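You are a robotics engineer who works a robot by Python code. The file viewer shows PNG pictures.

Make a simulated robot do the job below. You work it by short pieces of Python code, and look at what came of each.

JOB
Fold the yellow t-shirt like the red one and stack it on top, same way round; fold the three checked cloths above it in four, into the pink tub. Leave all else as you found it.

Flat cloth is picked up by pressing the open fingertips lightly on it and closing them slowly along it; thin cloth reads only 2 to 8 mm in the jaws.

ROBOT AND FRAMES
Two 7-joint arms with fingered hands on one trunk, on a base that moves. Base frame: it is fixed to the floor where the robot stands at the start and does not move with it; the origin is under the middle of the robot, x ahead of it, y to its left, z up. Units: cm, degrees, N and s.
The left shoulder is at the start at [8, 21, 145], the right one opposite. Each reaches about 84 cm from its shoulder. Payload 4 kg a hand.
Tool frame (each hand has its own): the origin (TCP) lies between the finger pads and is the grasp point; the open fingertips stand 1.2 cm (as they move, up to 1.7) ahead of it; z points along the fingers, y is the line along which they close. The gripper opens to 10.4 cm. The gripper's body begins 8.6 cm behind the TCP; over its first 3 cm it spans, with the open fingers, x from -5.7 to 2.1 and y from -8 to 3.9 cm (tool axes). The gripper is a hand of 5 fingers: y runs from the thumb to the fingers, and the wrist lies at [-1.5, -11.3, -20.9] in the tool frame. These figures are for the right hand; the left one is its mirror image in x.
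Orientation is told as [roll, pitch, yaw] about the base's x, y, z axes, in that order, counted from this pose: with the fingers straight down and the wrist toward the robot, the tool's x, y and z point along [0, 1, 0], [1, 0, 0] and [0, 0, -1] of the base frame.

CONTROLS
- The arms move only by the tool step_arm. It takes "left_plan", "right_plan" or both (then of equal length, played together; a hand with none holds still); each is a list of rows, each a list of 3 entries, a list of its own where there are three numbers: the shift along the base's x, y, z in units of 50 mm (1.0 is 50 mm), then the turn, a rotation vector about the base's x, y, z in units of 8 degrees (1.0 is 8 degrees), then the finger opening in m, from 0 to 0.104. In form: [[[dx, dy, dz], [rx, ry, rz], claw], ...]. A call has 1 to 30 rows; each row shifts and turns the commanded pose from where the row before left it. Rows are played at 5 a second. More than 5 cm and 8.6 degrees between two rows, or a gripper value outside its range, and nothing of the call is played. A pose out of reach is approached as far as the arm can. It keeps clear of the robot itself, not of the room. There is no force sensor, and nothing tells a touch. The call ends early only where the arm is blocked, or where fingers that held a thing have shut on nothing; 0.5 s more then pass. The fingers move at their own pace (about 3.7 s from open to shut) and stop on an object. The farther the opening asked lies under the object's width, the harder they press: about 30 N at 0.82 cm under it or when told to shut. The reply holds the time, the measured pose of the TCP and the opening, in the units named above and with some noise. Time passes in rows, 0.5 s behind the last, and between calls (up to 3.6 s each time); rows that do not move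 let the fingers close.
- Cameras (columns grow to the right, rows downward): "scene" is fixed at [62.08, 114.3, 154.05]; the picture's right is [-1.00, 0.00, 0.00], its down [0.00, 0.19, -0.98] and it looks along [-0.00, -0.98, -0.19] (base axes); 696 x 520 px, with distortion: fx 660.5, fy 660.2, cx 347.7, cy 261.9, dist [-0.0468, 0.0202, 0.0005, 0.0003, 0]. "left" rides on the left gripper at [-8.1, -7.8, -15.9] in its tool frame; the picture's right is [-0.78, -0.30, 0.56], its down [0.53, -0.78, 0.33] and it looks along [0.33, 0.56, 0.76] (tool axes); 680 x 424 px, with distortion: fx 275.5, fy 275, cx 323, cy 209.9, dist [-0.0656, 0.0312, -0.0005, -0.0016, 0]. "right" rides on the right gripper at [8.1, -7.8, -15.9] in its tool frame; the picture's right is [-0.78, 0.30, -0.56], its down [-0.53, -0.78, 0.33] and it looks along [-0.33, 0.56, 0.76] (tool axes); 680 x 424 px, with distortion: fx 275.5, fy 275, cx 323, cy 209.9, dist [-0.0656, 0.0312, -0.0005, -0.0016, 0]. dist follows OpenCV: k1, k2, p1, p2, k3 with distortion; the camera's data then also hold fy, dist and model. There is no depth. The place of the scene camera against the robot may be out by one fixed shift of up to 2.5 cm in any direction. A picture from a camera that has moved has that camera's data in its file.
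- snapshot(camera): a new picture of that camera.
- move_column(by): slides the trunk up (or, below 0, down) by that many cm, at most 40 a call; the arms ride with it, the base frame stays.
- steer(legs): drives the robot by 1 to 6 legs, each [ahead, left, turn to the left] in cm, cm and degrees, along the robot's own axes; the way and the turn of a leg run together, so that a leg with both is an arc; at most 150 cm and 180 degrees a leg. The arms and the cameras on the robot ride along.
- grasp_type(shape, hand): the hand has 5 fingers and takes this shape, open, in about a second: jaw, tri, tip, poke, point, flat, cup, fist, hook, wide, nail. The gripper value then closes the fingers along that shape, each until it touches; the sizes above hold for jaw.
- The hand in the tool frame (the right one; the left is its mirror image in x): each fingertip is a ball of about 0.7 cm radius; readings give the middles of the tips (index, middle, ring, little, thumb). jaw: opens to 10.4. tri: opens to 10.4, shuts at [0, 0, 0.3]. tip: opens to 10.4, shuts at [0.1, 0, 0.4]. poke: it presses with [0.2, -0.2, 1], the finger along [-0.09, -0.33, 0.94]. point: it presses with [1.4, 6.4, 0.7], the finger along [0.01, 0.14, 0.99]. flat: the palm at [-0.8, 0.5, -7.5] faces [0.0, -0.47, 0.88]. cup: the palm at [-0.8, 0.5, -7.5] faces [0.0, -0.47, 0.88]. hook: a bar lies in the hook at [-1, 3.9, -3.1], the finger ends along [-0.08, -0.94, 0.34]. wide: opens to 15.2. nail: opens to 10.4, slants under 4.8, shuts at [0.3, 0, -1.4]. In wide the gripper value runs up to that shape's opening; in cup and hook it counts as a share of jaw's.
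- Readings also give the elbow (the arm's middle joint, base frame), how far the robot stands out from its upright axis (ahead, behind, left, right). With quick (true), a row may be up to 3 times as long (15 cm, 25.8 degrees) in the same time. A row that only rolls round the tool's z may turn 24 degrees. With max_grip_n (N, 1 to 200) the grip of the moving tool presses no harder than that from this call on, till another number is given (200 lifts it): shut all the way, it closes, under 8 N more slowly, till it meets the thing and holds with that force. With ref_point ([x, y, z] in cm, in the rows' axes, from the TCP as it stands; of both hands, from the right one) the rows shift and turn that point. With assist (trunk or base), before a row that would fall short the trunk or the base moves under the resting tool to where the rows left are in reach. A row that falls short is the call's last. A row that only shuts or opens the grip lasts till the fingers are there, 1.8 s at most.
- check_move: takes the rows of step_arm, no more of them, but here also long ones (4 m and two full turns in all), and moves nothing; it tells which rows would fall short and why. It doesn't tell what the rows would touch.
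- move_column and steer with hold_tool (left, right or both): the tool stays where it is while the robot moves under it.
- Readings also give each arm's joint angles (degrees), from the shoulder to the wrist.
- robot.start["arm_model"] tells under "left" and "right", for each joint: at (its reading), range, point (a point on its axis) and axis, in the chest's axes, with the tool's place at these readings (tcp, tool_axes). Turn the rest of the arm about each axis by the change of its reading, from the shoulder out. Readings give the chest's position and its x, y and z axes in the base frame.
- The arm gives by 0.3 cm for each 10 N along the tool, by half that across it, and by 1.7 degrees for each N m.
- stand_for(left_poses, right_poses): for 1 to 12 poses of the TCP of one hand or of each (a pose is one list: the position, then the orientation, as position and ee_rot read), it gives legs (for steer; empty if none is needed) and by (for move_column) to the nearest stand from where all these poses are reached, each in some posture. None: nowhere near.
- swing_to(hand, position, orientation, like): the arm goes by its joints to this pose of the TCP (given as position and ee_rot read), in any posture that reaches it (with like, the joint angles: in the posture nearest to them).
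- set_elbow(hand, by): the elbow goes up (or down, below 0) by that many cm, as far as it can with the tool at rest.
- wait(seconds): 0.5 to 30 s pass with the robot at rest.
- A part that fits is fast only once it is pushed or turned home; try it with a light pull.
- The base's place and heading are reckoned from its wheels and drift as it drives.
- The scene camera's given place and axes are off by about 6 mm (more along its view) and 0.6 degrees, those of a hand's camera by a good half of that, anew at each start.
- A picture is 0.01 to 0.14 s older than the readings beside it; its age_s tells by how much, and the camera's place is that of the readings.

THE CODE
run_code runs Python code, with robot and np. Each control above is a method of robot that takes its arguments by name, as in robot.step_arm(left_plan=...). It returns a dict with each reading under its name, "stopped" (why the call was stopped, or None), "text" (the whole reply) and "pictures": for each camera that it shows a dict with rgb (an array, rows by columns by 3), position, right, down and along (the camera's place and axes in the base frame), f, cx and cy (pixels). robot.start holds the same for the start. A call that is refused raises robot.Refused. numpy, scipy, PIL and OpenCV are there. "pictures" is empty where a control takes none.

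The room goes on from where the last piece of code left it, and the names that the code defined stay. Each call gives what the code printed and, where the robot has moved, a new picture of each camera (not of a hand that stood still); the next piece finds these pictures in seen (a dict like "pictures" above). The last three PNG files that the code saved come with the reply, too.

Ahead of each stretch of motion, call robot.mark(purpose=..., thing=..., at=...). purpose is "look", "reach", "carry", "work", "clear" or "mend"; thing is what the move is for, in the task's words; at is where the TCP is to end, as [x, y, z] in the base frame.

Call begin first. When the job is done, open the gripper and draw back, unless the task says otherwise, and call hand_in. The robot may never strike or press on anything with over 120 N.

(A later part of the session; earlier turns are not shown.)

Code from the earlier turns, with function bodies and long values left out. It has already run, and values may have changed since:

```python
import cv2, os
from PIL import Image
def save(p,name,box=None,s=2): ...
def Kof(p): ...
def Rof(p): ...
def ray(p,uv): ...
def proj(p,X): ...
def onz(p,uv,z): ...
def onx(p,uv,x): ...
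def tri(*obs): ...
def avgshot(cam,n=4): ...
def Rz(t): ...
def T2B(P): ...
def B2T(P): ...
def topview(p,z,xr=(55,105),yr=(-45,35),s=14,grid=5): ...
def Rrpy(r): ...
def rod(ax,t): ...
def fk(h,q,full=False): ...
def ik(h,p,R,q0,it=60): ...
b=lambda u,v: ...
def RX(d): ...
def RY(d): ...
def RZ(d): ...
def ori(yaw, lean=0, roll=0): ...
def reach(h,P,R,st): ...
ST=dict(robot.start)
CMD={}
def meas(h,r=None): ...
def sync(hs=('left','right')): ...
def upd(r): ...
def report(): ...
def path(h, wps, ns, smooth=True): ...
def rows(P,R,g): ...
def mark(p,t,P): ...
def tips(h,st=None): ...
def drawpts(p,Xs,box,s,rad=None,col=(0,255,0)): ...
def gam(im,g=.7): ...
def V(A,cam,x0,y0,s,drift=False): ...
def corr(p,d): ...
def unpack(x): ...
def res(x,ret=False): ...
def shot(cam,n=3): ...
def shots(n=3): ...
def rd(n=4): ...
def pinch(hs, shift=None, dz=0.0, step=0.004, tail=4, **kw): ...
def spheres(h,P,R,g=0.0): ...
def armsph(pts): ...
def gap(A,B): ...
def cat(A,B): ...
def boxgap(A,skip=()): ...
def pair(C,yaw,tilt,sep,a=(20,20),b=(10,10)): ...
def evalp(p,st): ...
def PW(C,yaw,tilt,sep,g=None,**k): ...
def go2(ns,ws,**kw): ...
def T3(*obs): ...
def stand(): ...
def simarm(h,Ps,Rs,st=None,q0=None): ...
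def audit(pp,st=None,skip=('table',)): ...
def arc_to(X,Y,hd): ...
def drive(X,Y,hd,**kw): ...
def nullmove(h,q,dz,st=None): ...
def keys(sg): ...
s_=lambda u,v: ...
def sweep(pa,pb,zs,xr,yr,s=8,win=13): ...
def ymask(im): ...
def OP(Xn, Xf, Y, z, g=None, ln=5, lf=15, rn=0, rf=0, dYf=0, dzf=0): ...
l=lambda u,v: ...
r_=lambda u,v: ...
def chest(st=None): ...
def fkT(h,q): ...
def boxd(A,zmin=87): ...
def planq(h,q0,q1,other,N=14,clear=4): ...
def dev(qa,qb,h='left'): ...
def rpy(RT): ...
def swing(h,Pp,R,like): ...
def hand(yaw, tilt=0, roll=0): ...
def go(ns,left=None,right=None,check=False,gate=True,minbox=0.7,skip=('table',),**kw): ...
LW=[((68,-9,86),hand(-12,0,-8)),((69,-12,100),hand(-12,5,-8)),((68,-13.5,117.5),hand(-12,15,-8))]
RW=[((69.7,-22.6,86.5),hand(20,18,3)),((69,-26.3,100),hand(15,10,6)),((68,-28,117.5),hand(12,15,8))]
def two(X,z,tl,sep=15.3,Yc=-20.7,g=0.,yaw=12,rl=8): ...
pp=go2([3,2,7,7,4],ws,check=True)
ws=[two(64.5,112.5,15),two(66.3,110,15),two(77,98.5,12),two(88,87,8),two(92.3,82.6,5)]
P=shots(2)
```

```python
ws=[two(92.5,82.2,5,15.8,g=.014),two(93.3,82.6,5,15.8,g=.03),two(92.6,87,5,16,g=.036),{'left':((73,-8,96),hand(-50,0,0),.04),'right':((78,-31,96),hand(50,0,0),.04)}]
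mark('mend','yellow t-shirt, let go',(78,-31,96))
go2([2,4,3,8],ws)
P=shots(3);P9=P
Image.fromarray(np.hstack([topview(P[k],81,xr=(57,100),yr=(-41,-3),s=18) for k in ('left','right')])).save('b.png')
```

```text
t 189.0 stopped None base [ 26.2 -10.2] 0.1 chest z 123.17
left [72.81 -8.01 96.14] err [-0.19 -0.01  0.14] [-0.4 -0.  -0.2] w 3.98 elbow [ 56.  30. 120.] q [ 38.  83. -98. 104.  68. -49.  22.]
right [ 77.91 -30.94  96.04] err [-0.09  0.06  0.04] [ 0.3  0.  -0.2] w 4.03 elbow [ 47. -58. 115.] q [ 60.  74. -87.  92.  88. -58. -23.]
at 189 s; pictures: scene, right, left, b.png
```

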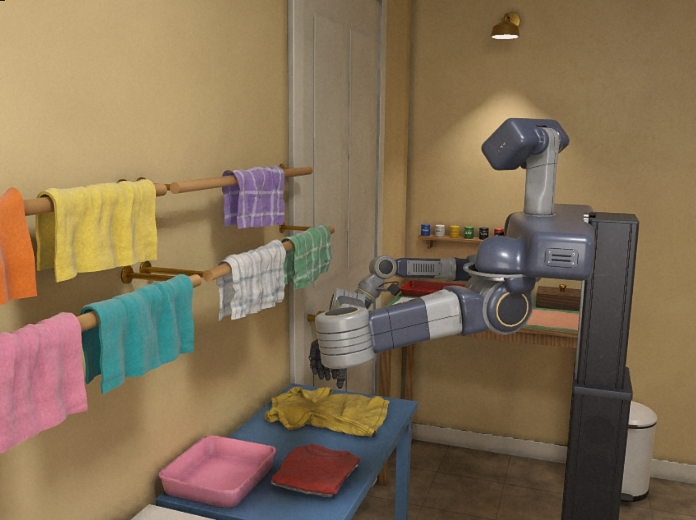

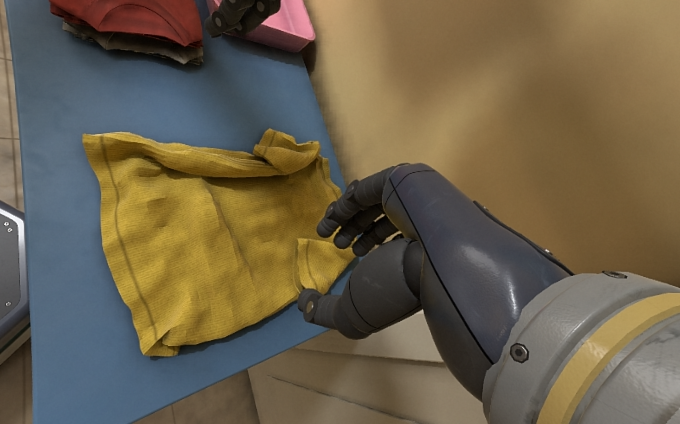

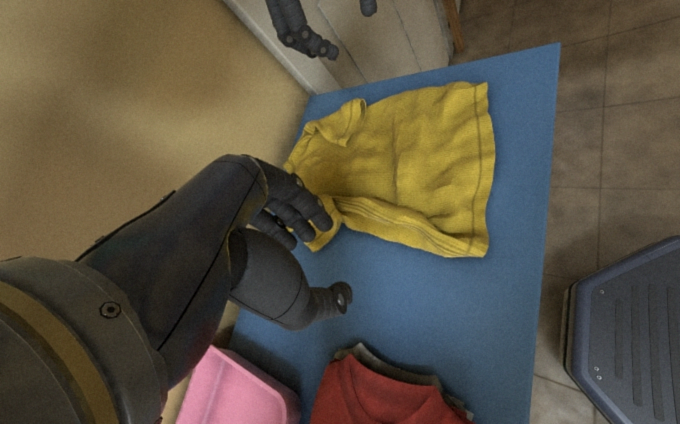

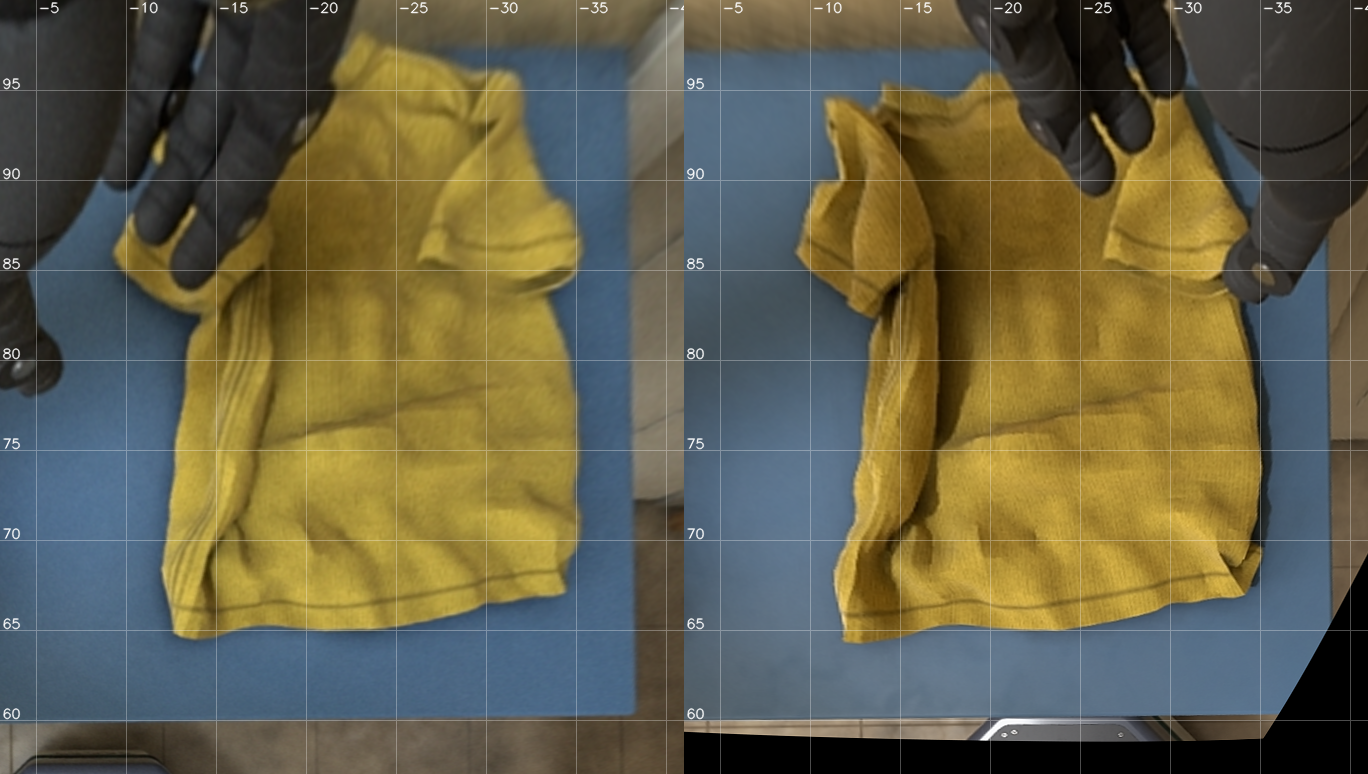

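```python
save(gam(P['right']['rgb']),'a.png',(70,115,370,370),4.5)
save(gam(P['left']['rgb']),'b.png',(275,70,505,270),5)
```

```text
at 189 s; pictures: a.png, b.png
```

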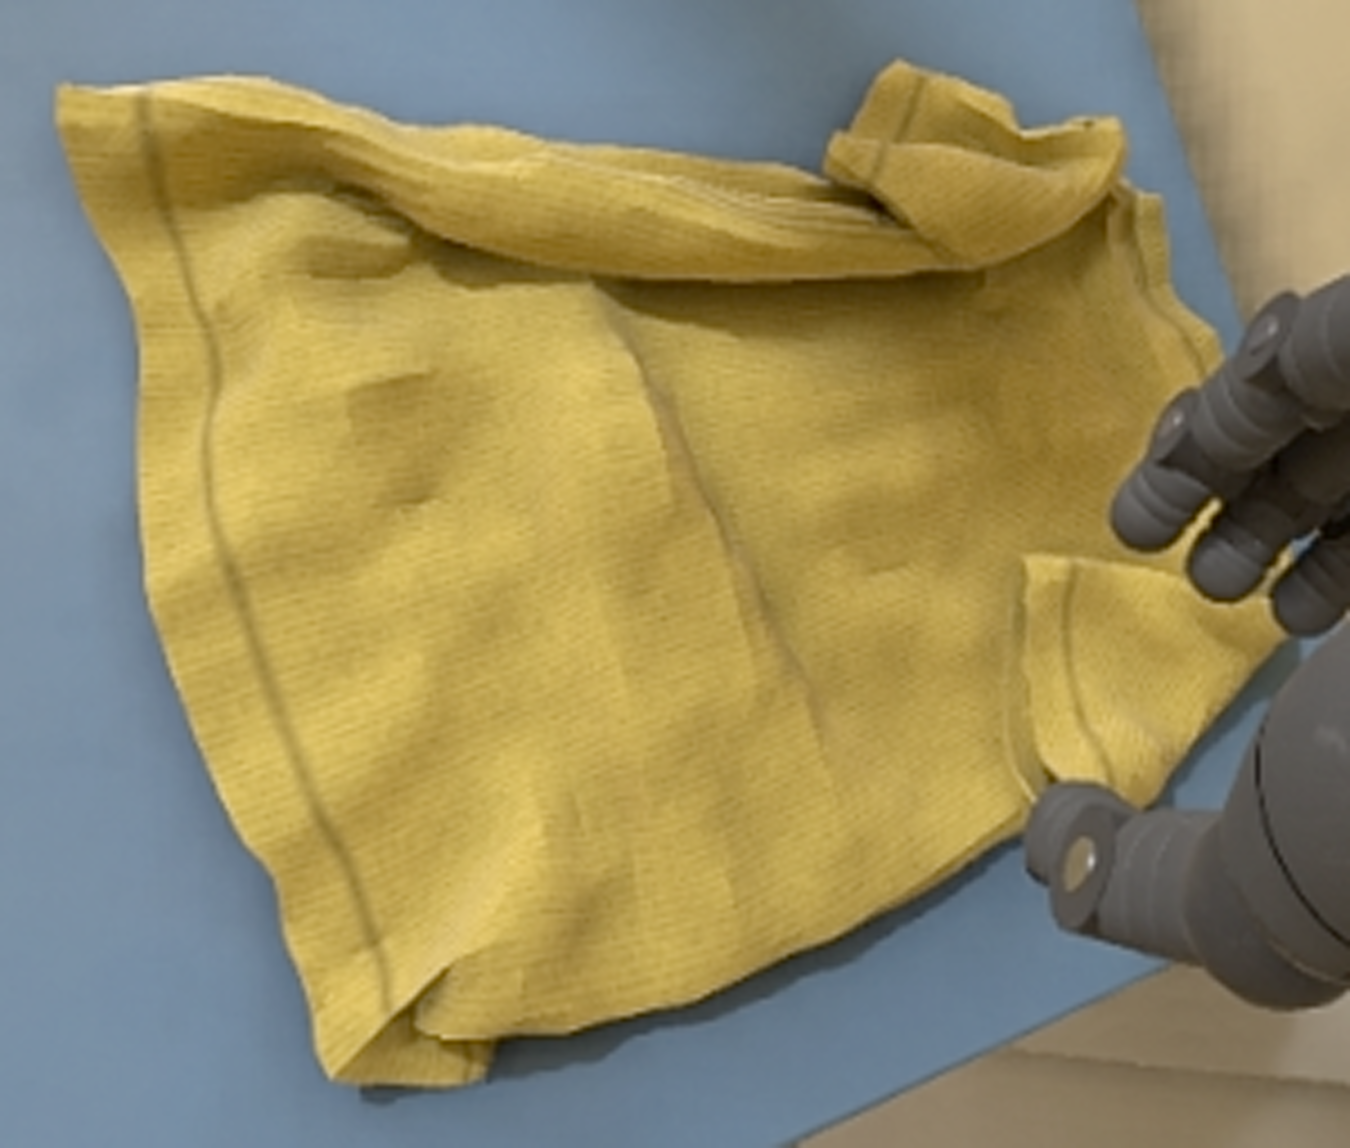

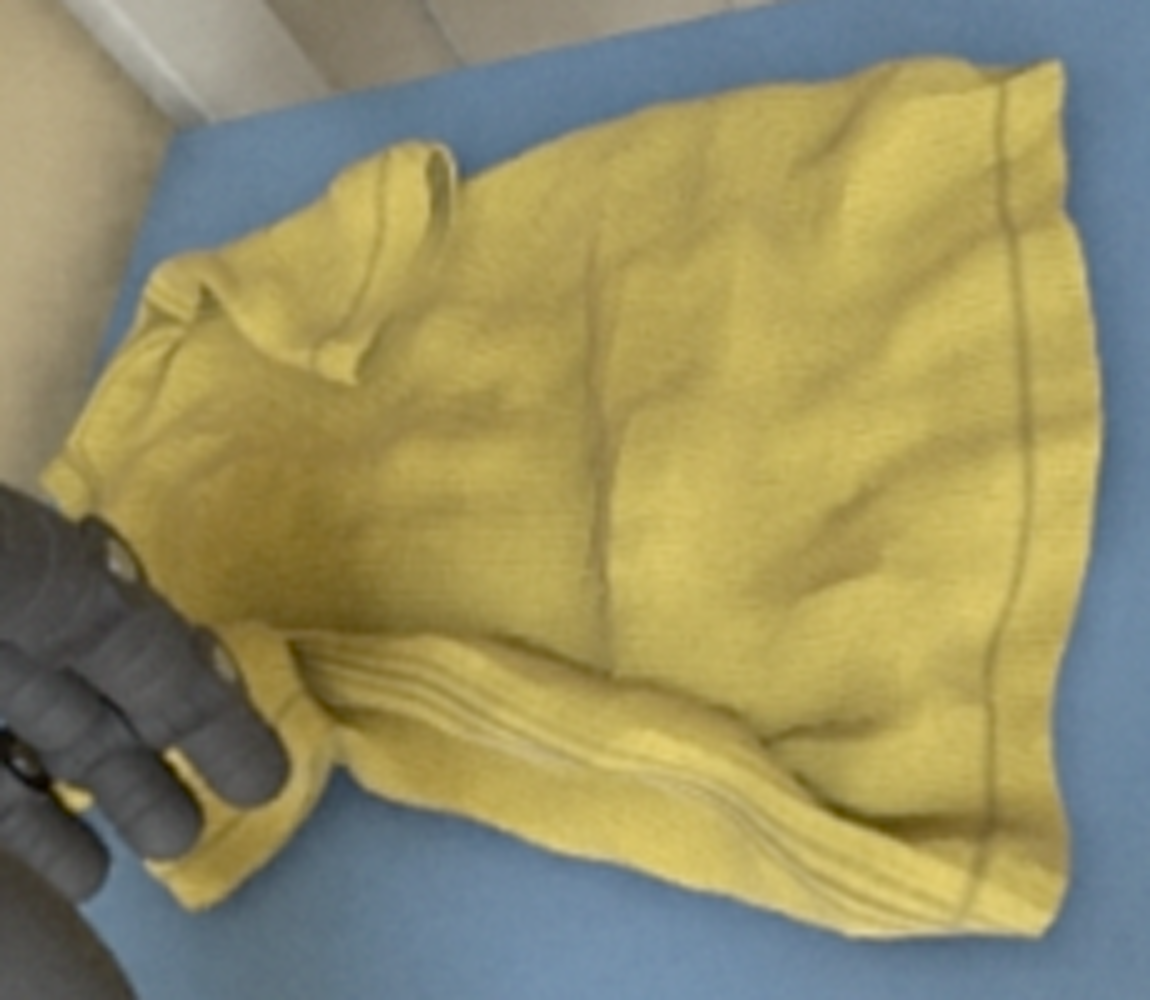

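```python
def two(X,z,tl,sep=15.3,Yc=-20.7,g=0.,yaw=12,rl=8): return {'left':((X,Yc+sep/2,z),hand(-yaw,tl,-rl),g),'right':((X,Yc-sep/2,z),hand(yaw,tl,rl),g)}
ws0=[two(92.5,88,12,19.5,-21,.04,0,4)]
ws=[two(94,81.6,12,19.5,-21,.04,0,4),two(86,91,10,19.5,-21,0,8,4),two(72,106,5,19.5,-21,0,25,4),two(60,116,0,19.5,-21,0,45,4),two(53,108,0,19.5,-21,0,55,4),two(56,105,0,19.5,-21,0,50,4),two(78,103,5,19.5,-21,0,20,4),two(87,93,8,19.5,-21,0,8,4),two(93,82.5,10,19.5,-21,0,0,4)]
pp={h:path(h,[w[h] for w in ws0+ws],[8,3,4,6,6,4,2,8,5,5]) for h in ('left','right')};S=audit(pp)
print([s[0].round().tolist() for s in S['left'][20:42:3]]);print([s[0].round().tolist() for s in S['right'][20:42:3]])
go2([4,2,2,3,3,3,2,4,3,3],ws0+ws,check=True);
```

```text
left ik err 0.00 margin 12 box (np.float64(1.5), 'wall') arm-table (np.float64(6.5), 'white') q [  4.  61. -88.  49.  21. -46.  74.]
right ik err 0.00 margin 11 box (np.float64(1.5), 'wall') arm-table (np.float64(9.7), 'green') q [ 38.  51. -77.  62.  28. -38.  36.]
arms gap -0.1
[[26.0, 75.0, -78.0, 108.0, 45.0, -78.0, 57.0], [27.0, 85.0, -69.0, 116.0, 63.0, -84.0, 54.0], [27.0, 94.0, -60.0, 118.0, 82.0, -88.0, 50.0], [28.0, 94.0, -61.0, 128.0, 84.0, -84.0, 53.0], [30.0, 87.0, -77.0, 135.0, 70.0, -76.0, 55.0], [32.0, 84.0, -83.0, 127.0, 61.0, -73.0, 56.0], [30.0, 83.0, -84.0, 114.0, 56.0, -71.0, 56.0], [25.0, 82.0, -85.0, 100.0, 51.0, -69.0, 59.0]]
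[[69.0, 73.0, -78.0, 113.0, 68.0, -65.0, 21.0], [74.0, 81.0, -66.0, 119.0, 89.0, -75.0, 13.0], [77.0, 87.0, -53.0, 121.0, 107.0, -85.0, 7.0], [85.0, 79.0, -51.0, 130.0, 113.0, -90.0, -0.0], [93.0, 64.0, -64.0, 136.0, 101.0, -91.0, -10.0], [85.0, 63.0, -71.0, 130.0, 86.0, -83.0, -3.0], [72.0, 66.0, -72.0, 117.0, 74.0, -75.0, 8.0], [62.0, 68.0, -73.0, 105.0, 63.0, -70.0, 18.0]]
left_plan rows 29 max step 7.8 cm 12.8 deg
right_plan rows 29 max step 7.8 cm 12.8 deg
every row is in reach
left fingertips at the last pose, as now bent (base frame): [[85.8, -43.9, 82.7], [86.4, -42.3, 82.5], [86.9, -40.8, 82.8], [87.5, -39.2, 83.9], [80.9, -41.4, 81.7]]
right fingertips at the last pose, as now bent (base frame): [[79.7, -61.0, 82.6], [79.1, -62.6, 82.5], [78.6, -64.3, 82.8], [78.1, -65.7, 83.9], [74.4, -59.7, 81.7]]
at 189 s; pictures: scene
```

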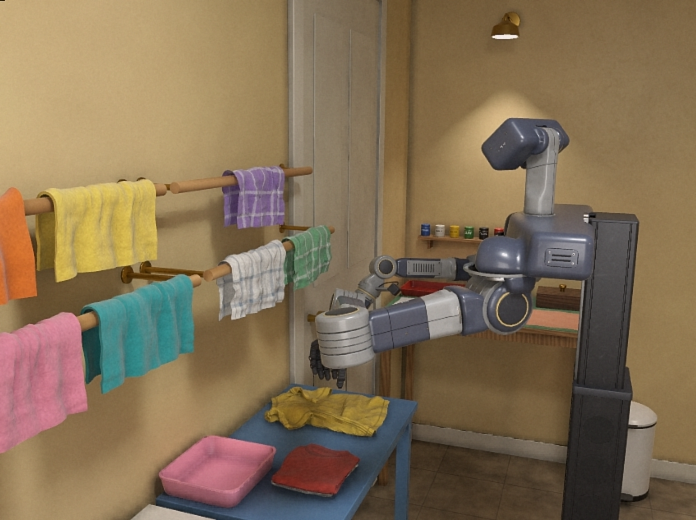

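```python
mark('mend','yellow t-shirt, armhole seams',(93.5,-30.5,81.6))
go2([8],[two(91.5,88,12,19.5,-21,.04,0,9)])
P=shots(3)
Image.fromarray(np.hstack([topview(P[k],82,xr=(80,100),yr=(-37,-5),s=24) for k in ('left','right')])).save('a.png')
save(gam(P['left']['rgb']),'b.png',(300,100,680,424),3)
save(gam(P['right']['rgb']),'c.png',(0,100,380,424),3)
```

```text
t 191.3 stopped None base [ 26.2 -10.2] 0.1 chest z 123.11
left [ 91.24 -11.32  88.07] err [-0.26 -0.07  0.07] [ 0.  -0.2 -0. ] w 3.98 elbow [ 60.  19. 110.] q [ 14.  63. -88.  66.  20. -50.  76.]
right [ 91.52 -30.79  88.04] err [ 0.02 -0.04  0.04] [-0.  -0.2 -0.1] w 4.03 elbow [ 50. -51. 106.] q [ 46.  57. -84.  74.  34. -40.  41.]
at 191 s; pictures: scene, right, left, a.png, b.png, c.png
```

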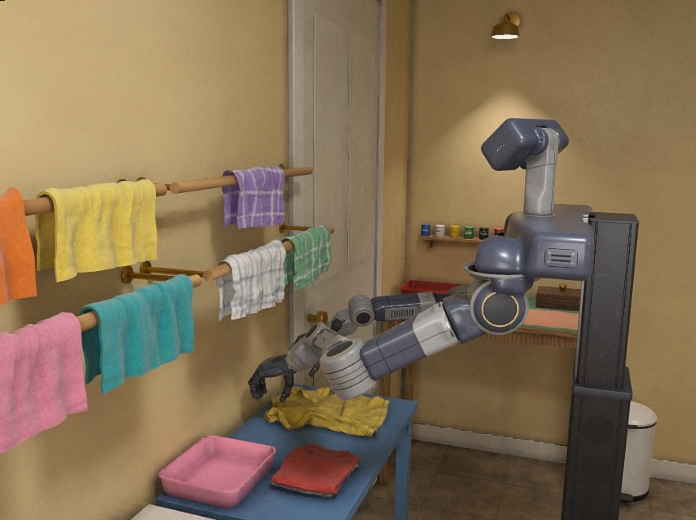

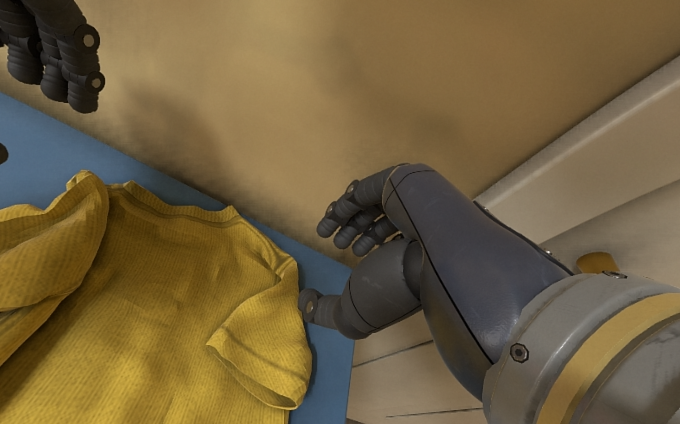

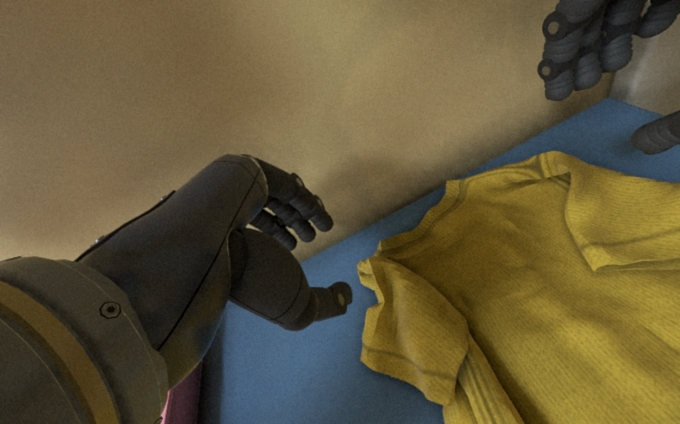

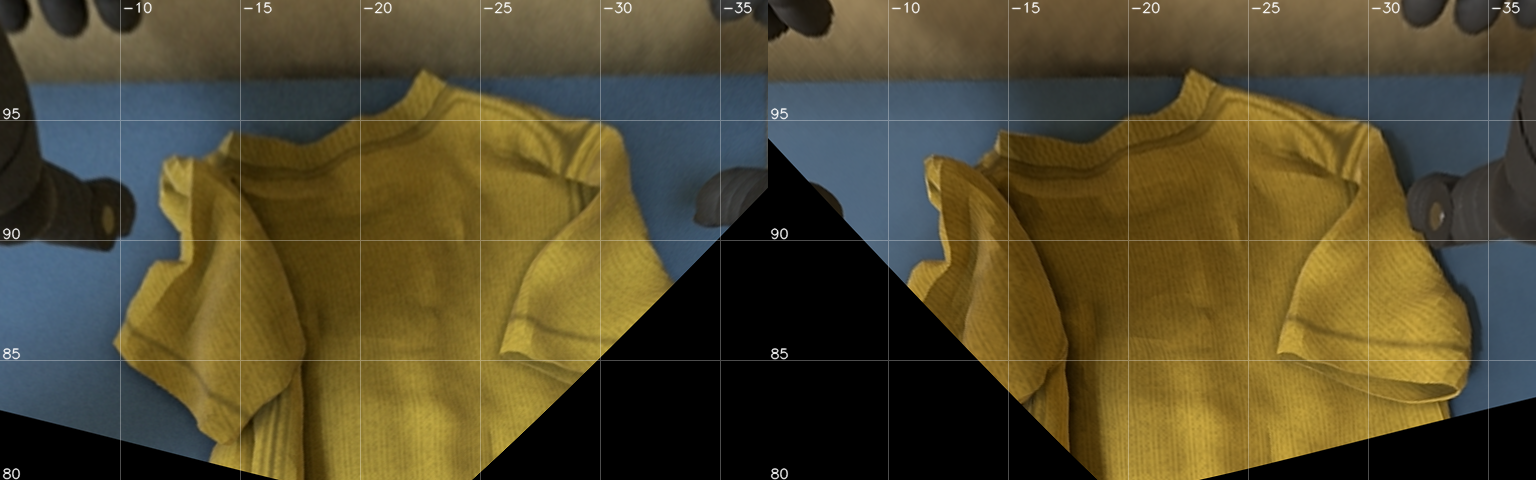

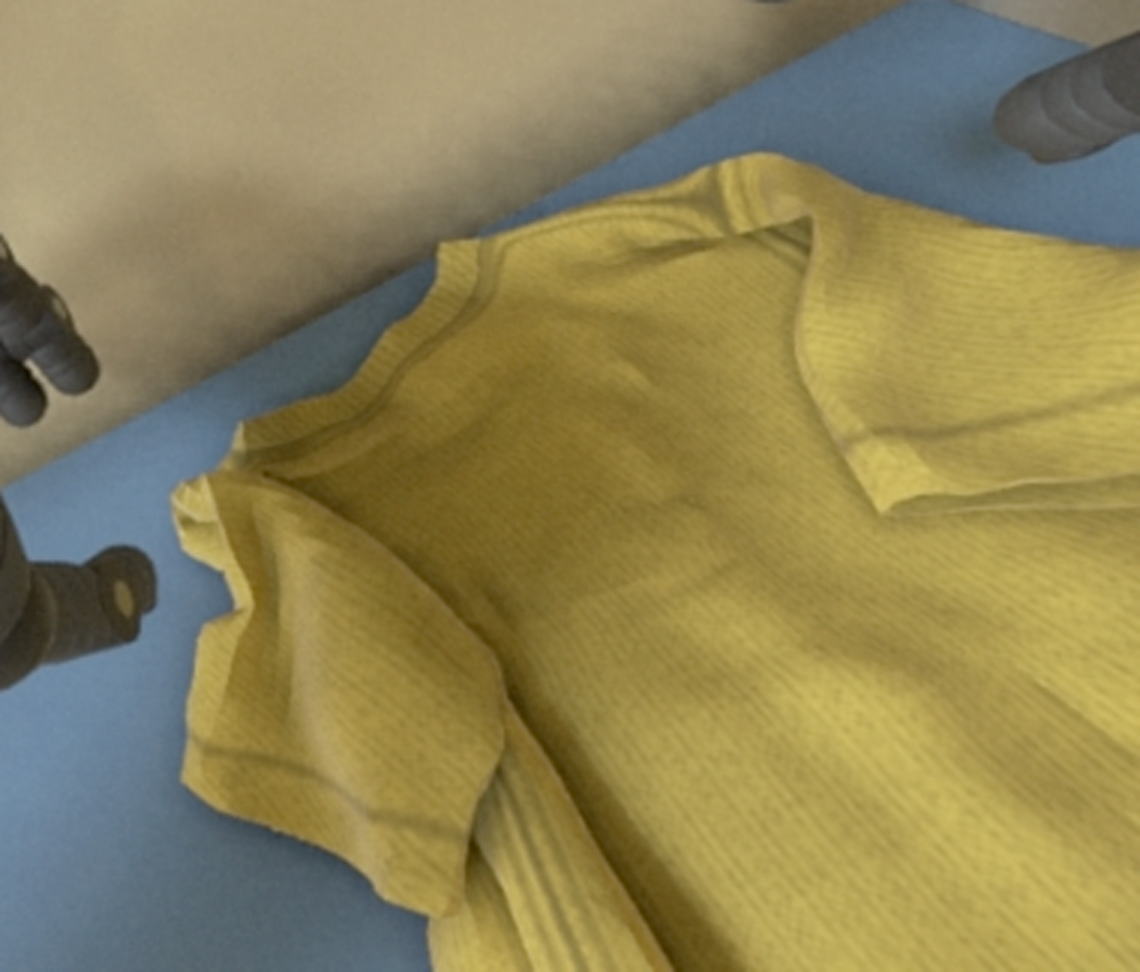

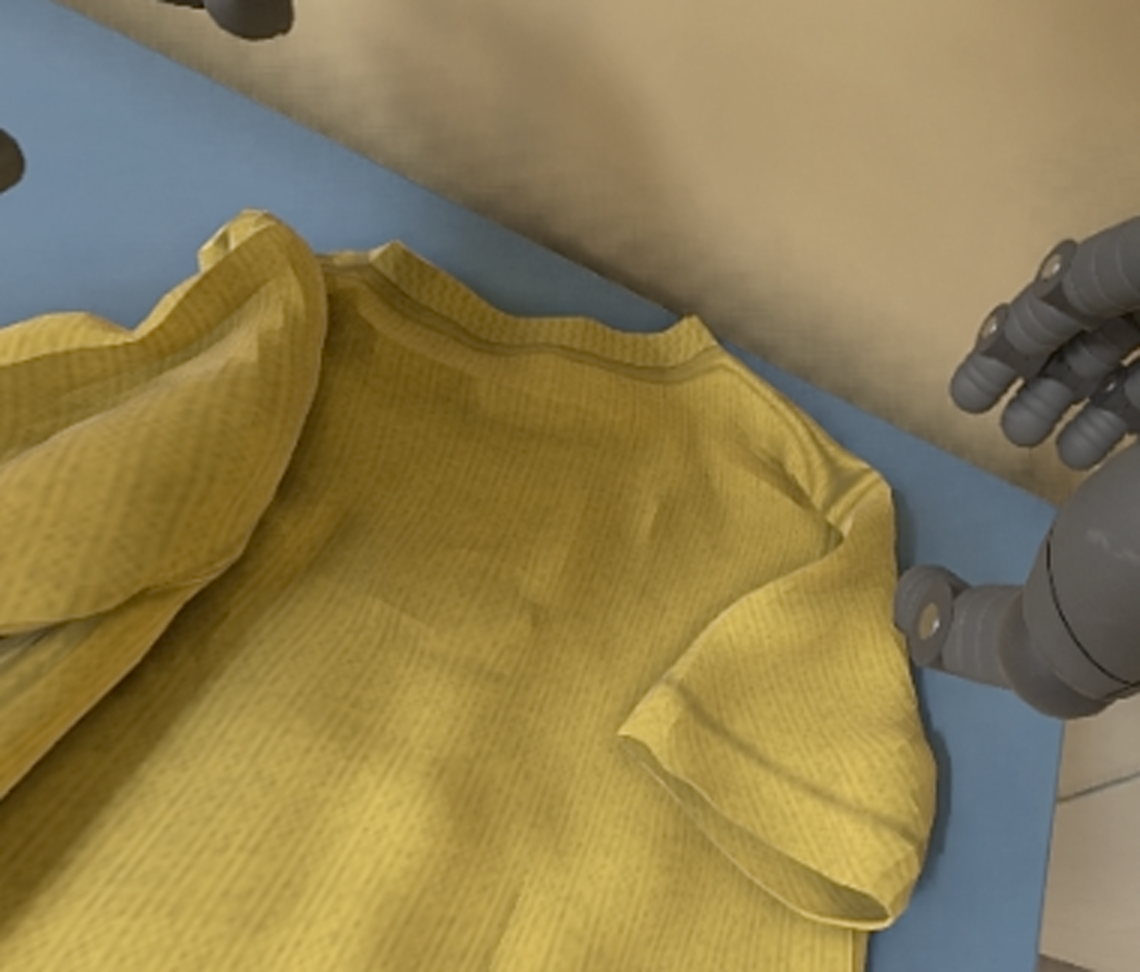

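```python
sync()
LW=[((92.2,-12.1,84.5),hand(0,7,-13),.036),((92.3,-12.2,81.3),hand(0,6,-13),.036)]
RW=[((93,-28.2,84.5),hand(15,7,10),.036),((93.2,-28,81.25),hand(15,6,10),.036)]
go([3,3],left=LW,right=RW,minbox=.3)
r=pinch(('left','right'))
LW=[((91.8,-12,83.5),),((86,-11.8,91),hand(-6,8,-11))]
RW=[((92.6,-28.2,83.5),),((86,-29.3,91),hand(12,8,10))]
mark('mend','yellow t-shirt, lift by the armhole seams',(54,-29.5,115))
go([2,4],left=LW,right=RW,minbox=.3)
P=shots(2)
```

```text
t 193.0 stopped None base [ 26.2 -10.2] 0.1 chest z 123.12
left [ 92.33 -12.1   81.51] err [0.03 0.1  0.21] [-0.1  0.3 -0. ] w 3.59 elbow [ 60.  16. 108.] q [  8.  61. -88.  50.  31. -38.  70.]
right [ 93.14 -28.07  81.65] err [-0.06 -0.07  0.4 ] [-0.   0.1  0.1] w 3.82 elbow [ 54. -48. 108.] q [ 34.  60. -86.  51.  74. -31.   0.]
t 197.8 stopped None base [ 26.2 -10.2] 0.1 chest z 123.1
left [ 92.33 -12.09  81.5 ] err [0.03 0.11 0.2 ] [ 0.1 -0.   0. ] w 0.0 elbow [ 60.  16. 108.] q [  8.  60. -88.  50.  30. -38.  70.]
right [ 93.14 -27.95  81.4 ] err [-0.06  0.05  0.15] [-0.   0.   0.1] w 0.18 elbow [ 54. -48. 108.] q [ 34.  60. -86.  51.  74. -31.   1.]
{'left': [[-0.81, 0.63, 0.47], [0.92, 0.27, 0.51], [2.76, -0.03, -0.04], [4.35, 0.19, -1.17], [0.04, -0.63, 0.41]], 'right': [[0.62, 0.89, 0.4], [-1.22, 1.07, 0.46], [-2.83, 0.25, 0.09], [-4.33, 0.47, -1.21], [-0.07, 0.23, -0.13]]}
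t 199.8 stopped None base [ 26.2 -10.2] 0.1 chest z 123.14
left [ 86.13 -11.83  90.96] err [ 0.13 -0.03 -0.04] [-0.2  0.   0.1] w 0.0 elbow [ 59.  22. 110.] q [ 21.  65. -89.  80.  29. -54.  70.]
right [ 85.98 -29.27  90.93] err [-0.02  0.03 -0.07] [0.1 0.  0.2] w 0.0 elbow [ 48. -55. 110.] q [ 54.  64. -90.  85.  55. -42.  27.]
at 200 s; pictures: scene, right, left
```

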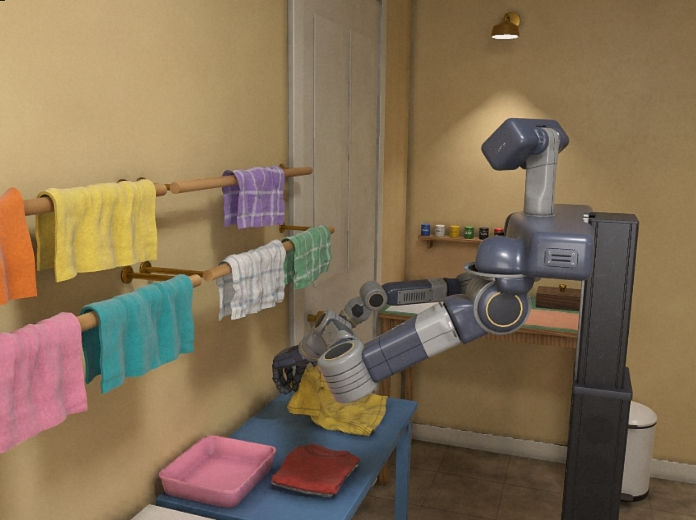

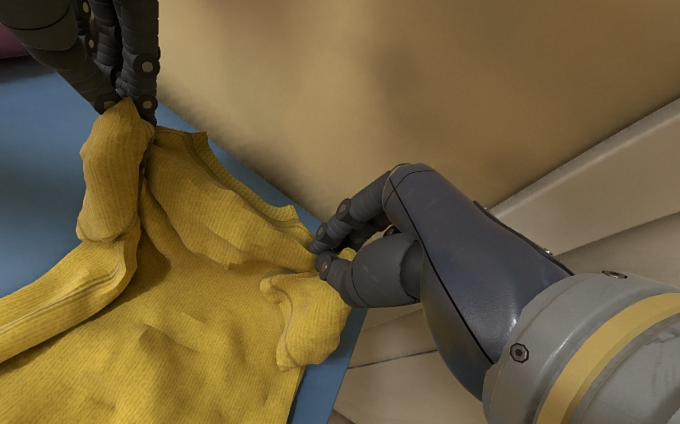

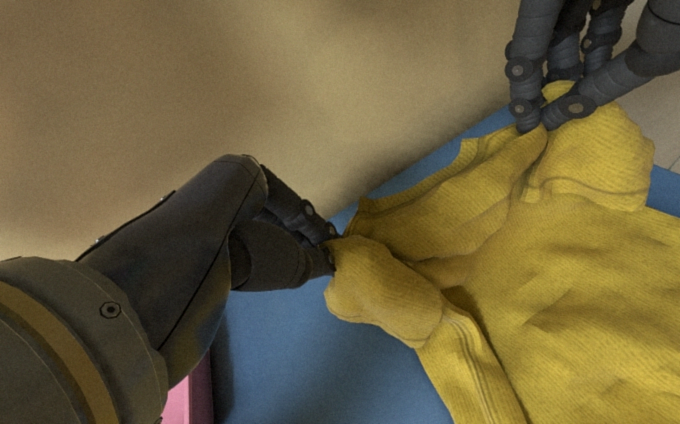

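```python
P=shots(4)
Image.fromarray(np.hstack([drawpts(P['left'],tips('left'),(280,190,400,320),6,.7),drawpts(P['right'],tips('left'),(70,50,190,180),6,.7)])).save('a.png')
print(ST['left_fingertips'],ST['right_fingertips'])
```

```text
[[-0.81, 0.63, 0.47], [1.05, 0.13, 0.41], [2.76, -0.03, -0.04], [4.35, 0.19, -1.17], [-0.13, -0.6, 0.59]] [[0.62, 0.89, 0.4], [-1.28, 1.11, 0.61], [-2.82, 0.15, -0.03], [-4.27, 0.37, -1.27], [-0.1, 0.23, -0.01]]
at 200 s; pictures: a.png
```

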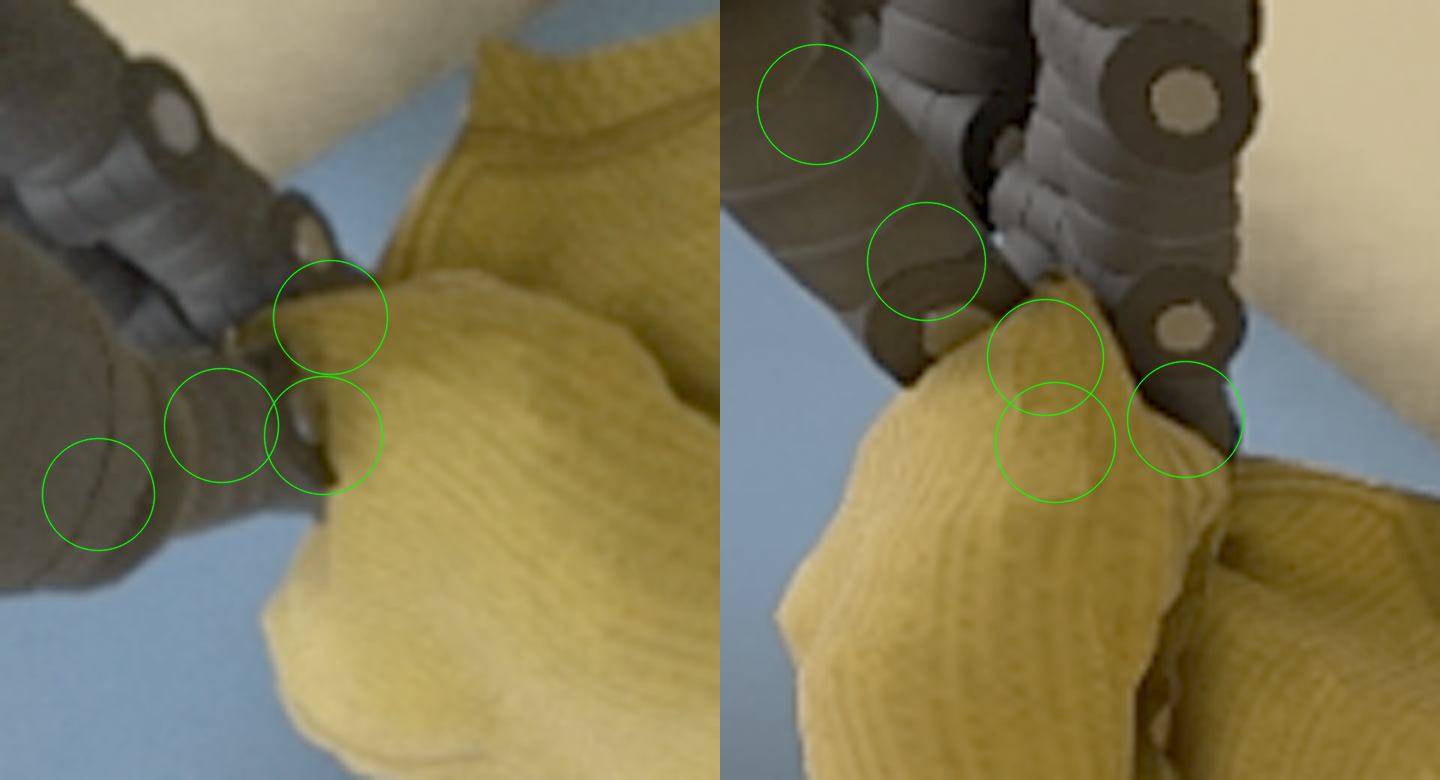

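```python
def hold(X,z,sep=17.2,Yc=-20.6,tl=8,g=0.): return {'left':((X,Yc+sep/2,z),hand(-6,tl,-11),g),'right':((X,Yc-sep/2,z),hand(12,tl,10),g)}
go2([6,6],[hold(76,104),hold(70,115.5,tl=12)])
P=shots(1)
a1=np.hstack([P['left']['rgb'],P['right']['rgb']])
Image.fromarray(gam(a1)).save('a.png')
```

```text
t 203.4 stopped None base [ 26.2 -10.2] 0.1 chest z 123.17
left [ 70.1  -12.06 115.51] err [ 0.1  -0.06  0.01] [ 0.3  0.3 -0. ] w 0.0 elbow [ 62.  22. 122.] q [ 20.  89. -65. 117.  51. -99.  82.]
right [ 70.   -29.21 115.48] err [ 0.   -0.01 -0.02] [ 0.1  0.3 -0.2] w 0.0 elbow [ 41. -61. 121.] q [ 73.  88. -61. 124.  80. -72.  43.]
at 205 s; pictures: scene, right, left, a.png
```

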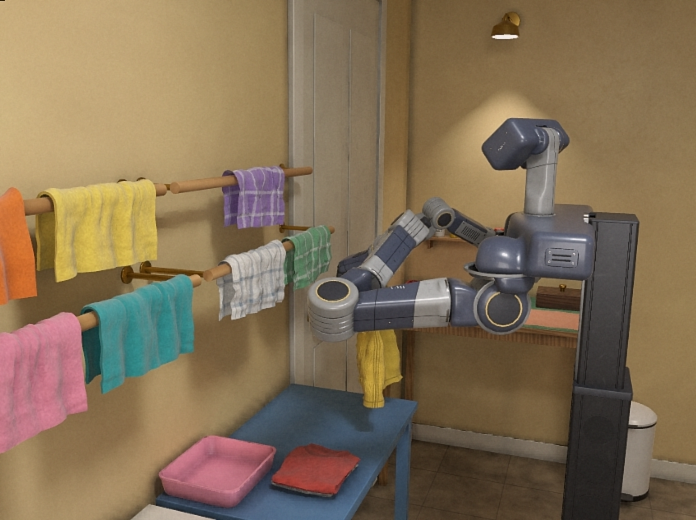

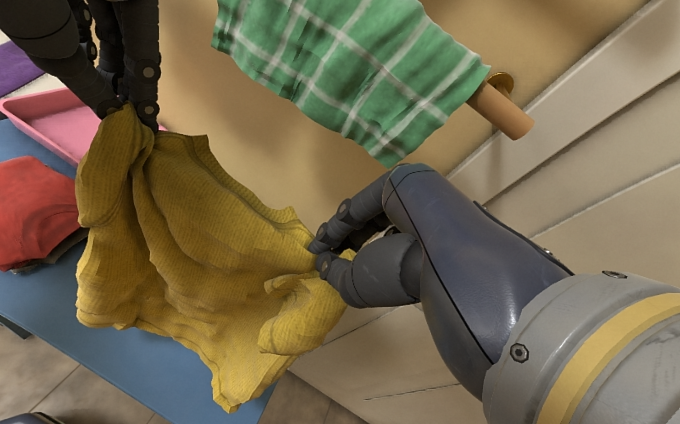

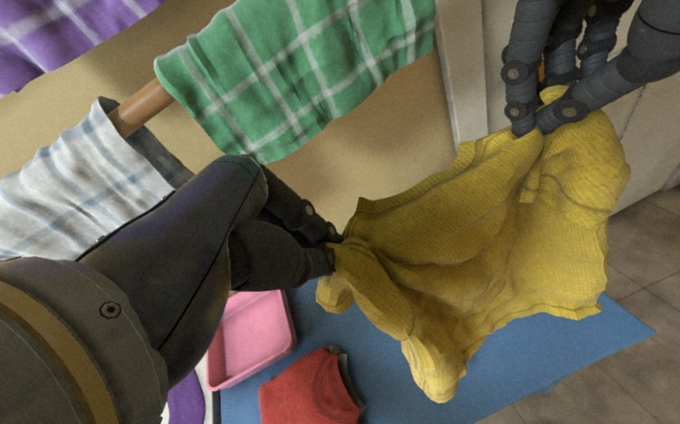

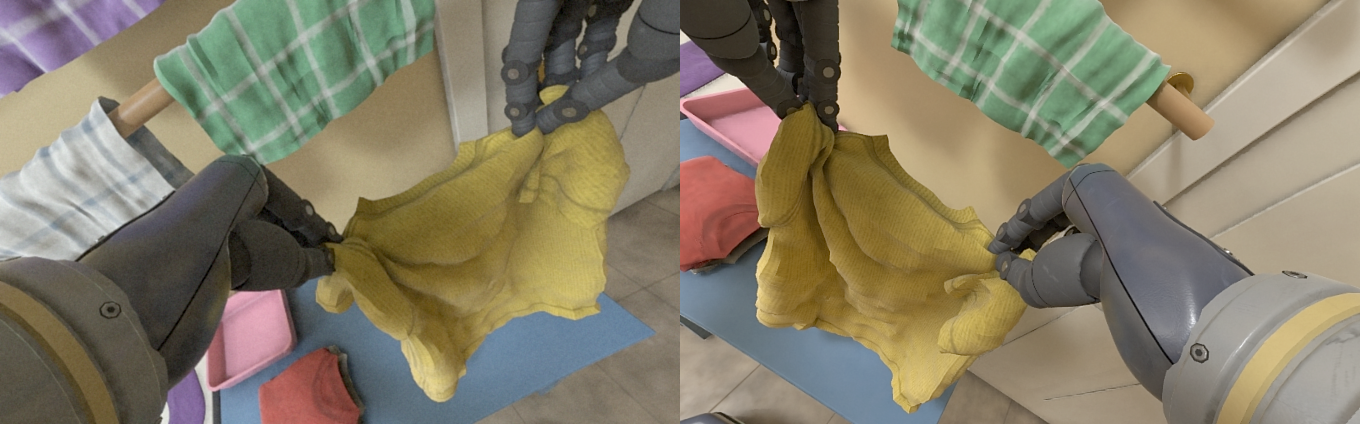

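```python
mark('mend','yellow t-shirt, draw over the table edge',(93,-29.2,82.5))
r=drive(10.2,-10.2,0)
dx=CMD['left'][0][0]
go2([5],[hold(dx,104.5,tl=10)])
P=shots(1);a1=P['scene']['rgb'][290:480,330:500]
r=drive(32,-11,0)
P=shots(2)
Image.fromarray(cv2.resize(gam(np.hstack([a1,P['scene']['rgb'][290:480,290:460]])),None,fx=4,fy=4,interpolation=cv2.INTER_CUBIC)).save('a.png')
```

```text
t 206.9 stopped None base [  9.6 -10.4] -0.1 chest z 123.17
left [ 53.59 -12.09 115.63] err [0. 0. 0.] [0. 0. 0.] w 0.0 elbow [ 45.  22. 122.] q [ 20.  89. -65. 117.  51. -99.  82.]
right [ 53.44 -29.28 115.54] err [0. 0. 0.] [0. 0. 0.] w 0.0 elbow [ 25. -61. 121.] q [ 73.  88. -61. 124.  80. -72.  43.]
t 210.1 stopped None base [  9.6 -10.4] -0.1 chest z 123.14
left [ 53.79 -11.9  104.37] err [ 0.21  0.1  -0.13] [-0.1 -0.2 -0.2] w 0.0 elbow [ 43.  24. 116.] q [ 25.  76. -84. 120.  34. -88.  86.]
right [ 53.68 -29.17 104.44] err [ 0.1   0.03 -0.06] [ 0.2 -0.2 -0.3] w 0.0 elbow [ 22. -60. 114.] q [ 77.  73. -83. 127.  59. -62.  41.]
t 213.0 stopped None base [ 32.2 -11.4] -0.3 chest z 123.13
left [ 76.46 -12.72 104.31] err [0. 0. 0.] [0. 0. 0.] w 0.0 elbow [ 66.  23. 116.] q [ 24.  76. -84. 120.  34. -88.  86.]
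right [ 76.29 -30.03 104.38] err [0. 0. 0.] [0. 0. 0.] w 0.0 elbow [ 45. -61. 114.] q [ 77.  73. -83. 127.  60. -62.  40.]
at 214 s; pictures: scene, right, left, a.png
```

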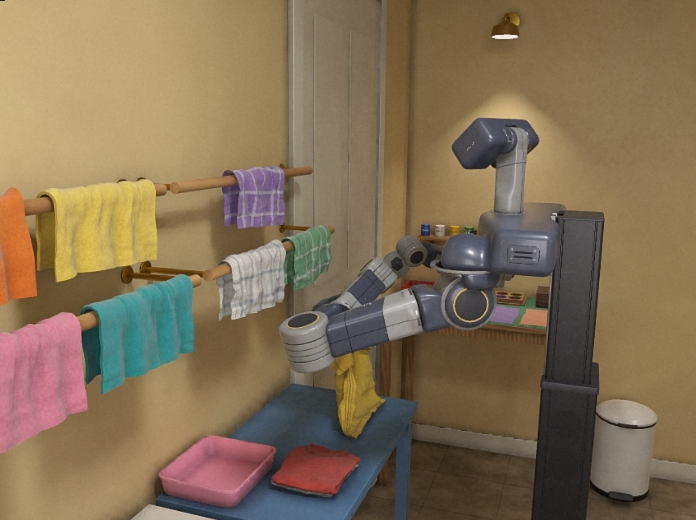

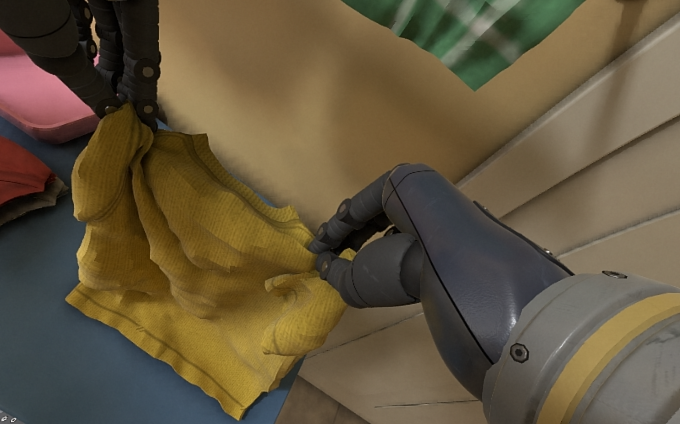

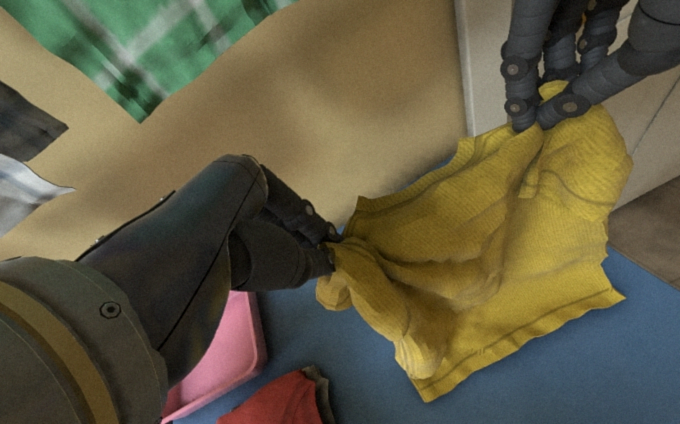

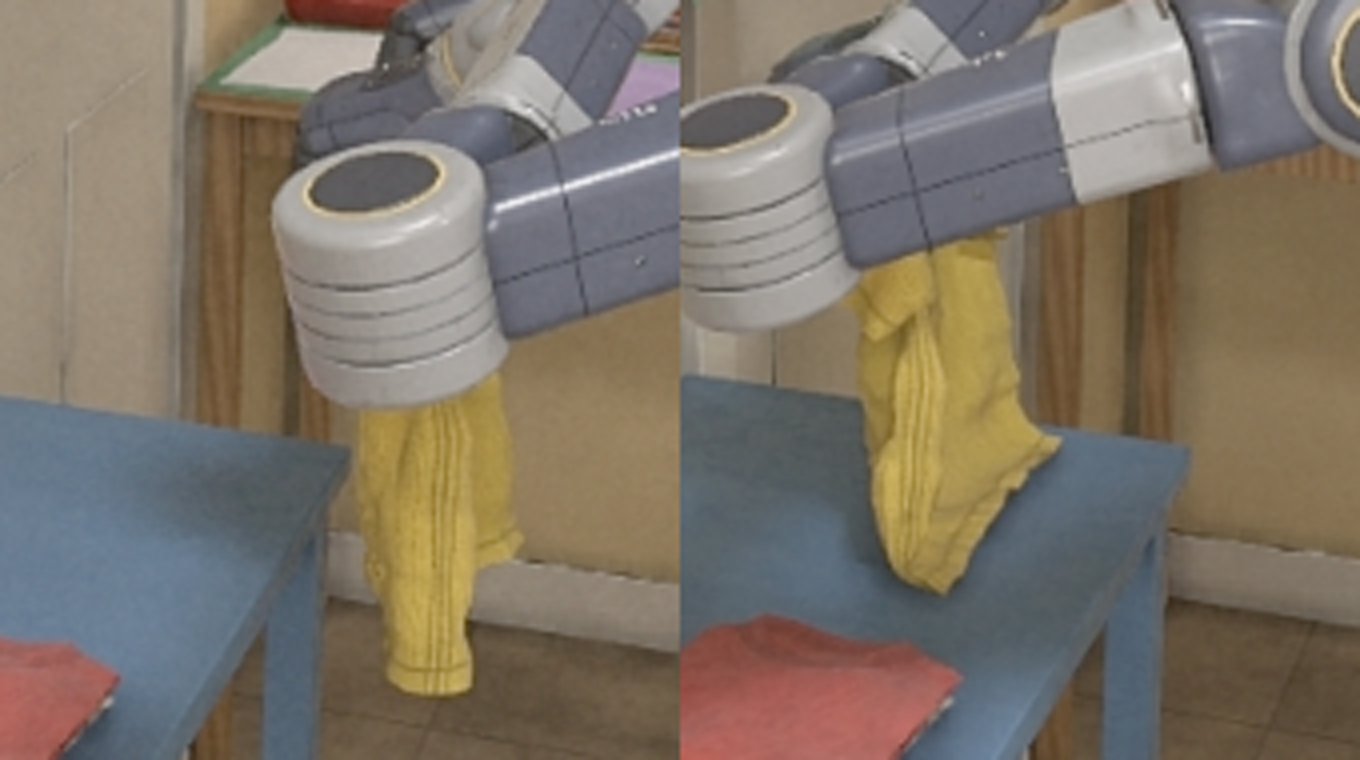

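```python
go2([5,4,4],[hold(82.5,95,Yc=-21.2),hold(88.5,87.5,Yc=-21.2),hold(93.2,82.4,Yc=-21.2,tl=6)],minbox=.3)
mark('mend','yellow t-shirt, let go',(72,-33,94))
go2([2,4,3,8],[hold(93.2,82.3,17.5,-21.2,6,.014),hold(93.4,82.7,18,-21.2,6,.03),hold(92.6,87,18,-21.2,6,.036),{'left':((72,-8,95),hand(-55,0,0),.04),'right':((73,-33,95),hand(55,0,0),.04)}],minbox=.3)
P=shots(3);P10=P
Image.fromarray(np.hstack([topview(P[k],81,xr=(57,100),yr=(-41,-3),s=18) for k in ('left','right')])).save('b.png')
save(gam(P['scene']['rgb']),'a.png',(240,360,420,480),6)
```

```text
t 216.8 stopped None base [ 32.2 -11.4] -0.3 chest z 123.13
left [ 93.09 -12.59  82.45] err [-0.11  0.01  0.05] [-0. -0. -0.] w 0.0 elbow [ 65.  19. 109.] q [ 17.  62. -97.  68.  27. -43.  74.]
right [ 93.08 -29.79  82.42] err [-0.12  0.01  0.02] [-0.   0.1  0. ] w 0.0 elbow [ 56. -53. 108.] q [ 48.  58. -95.  72.  55. -33.  23.]
t 223.0 stopped None base [ 32.2 -11.4] -0.3 chest z 123.46
left [71.84 -8.07 95.09] err [-0.16 -0.07  0.09] [-0.4 -0.  -0.1] w 4.0 elbow [ 61.  31. 122.] q [  43.   87. -106.  117.   61.  -44.   31.]
right [ 72.92 -32.94  95.14] err [-0.08  0.06  0.14] [-0.   0.  -0.2] w 3.98 elbow [ 44. -61. 117.] q [ 79.  76. -98. 112.  90. -54. -26.]
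at 223 s; pictures: scene, right, left, b.png, a.png
```

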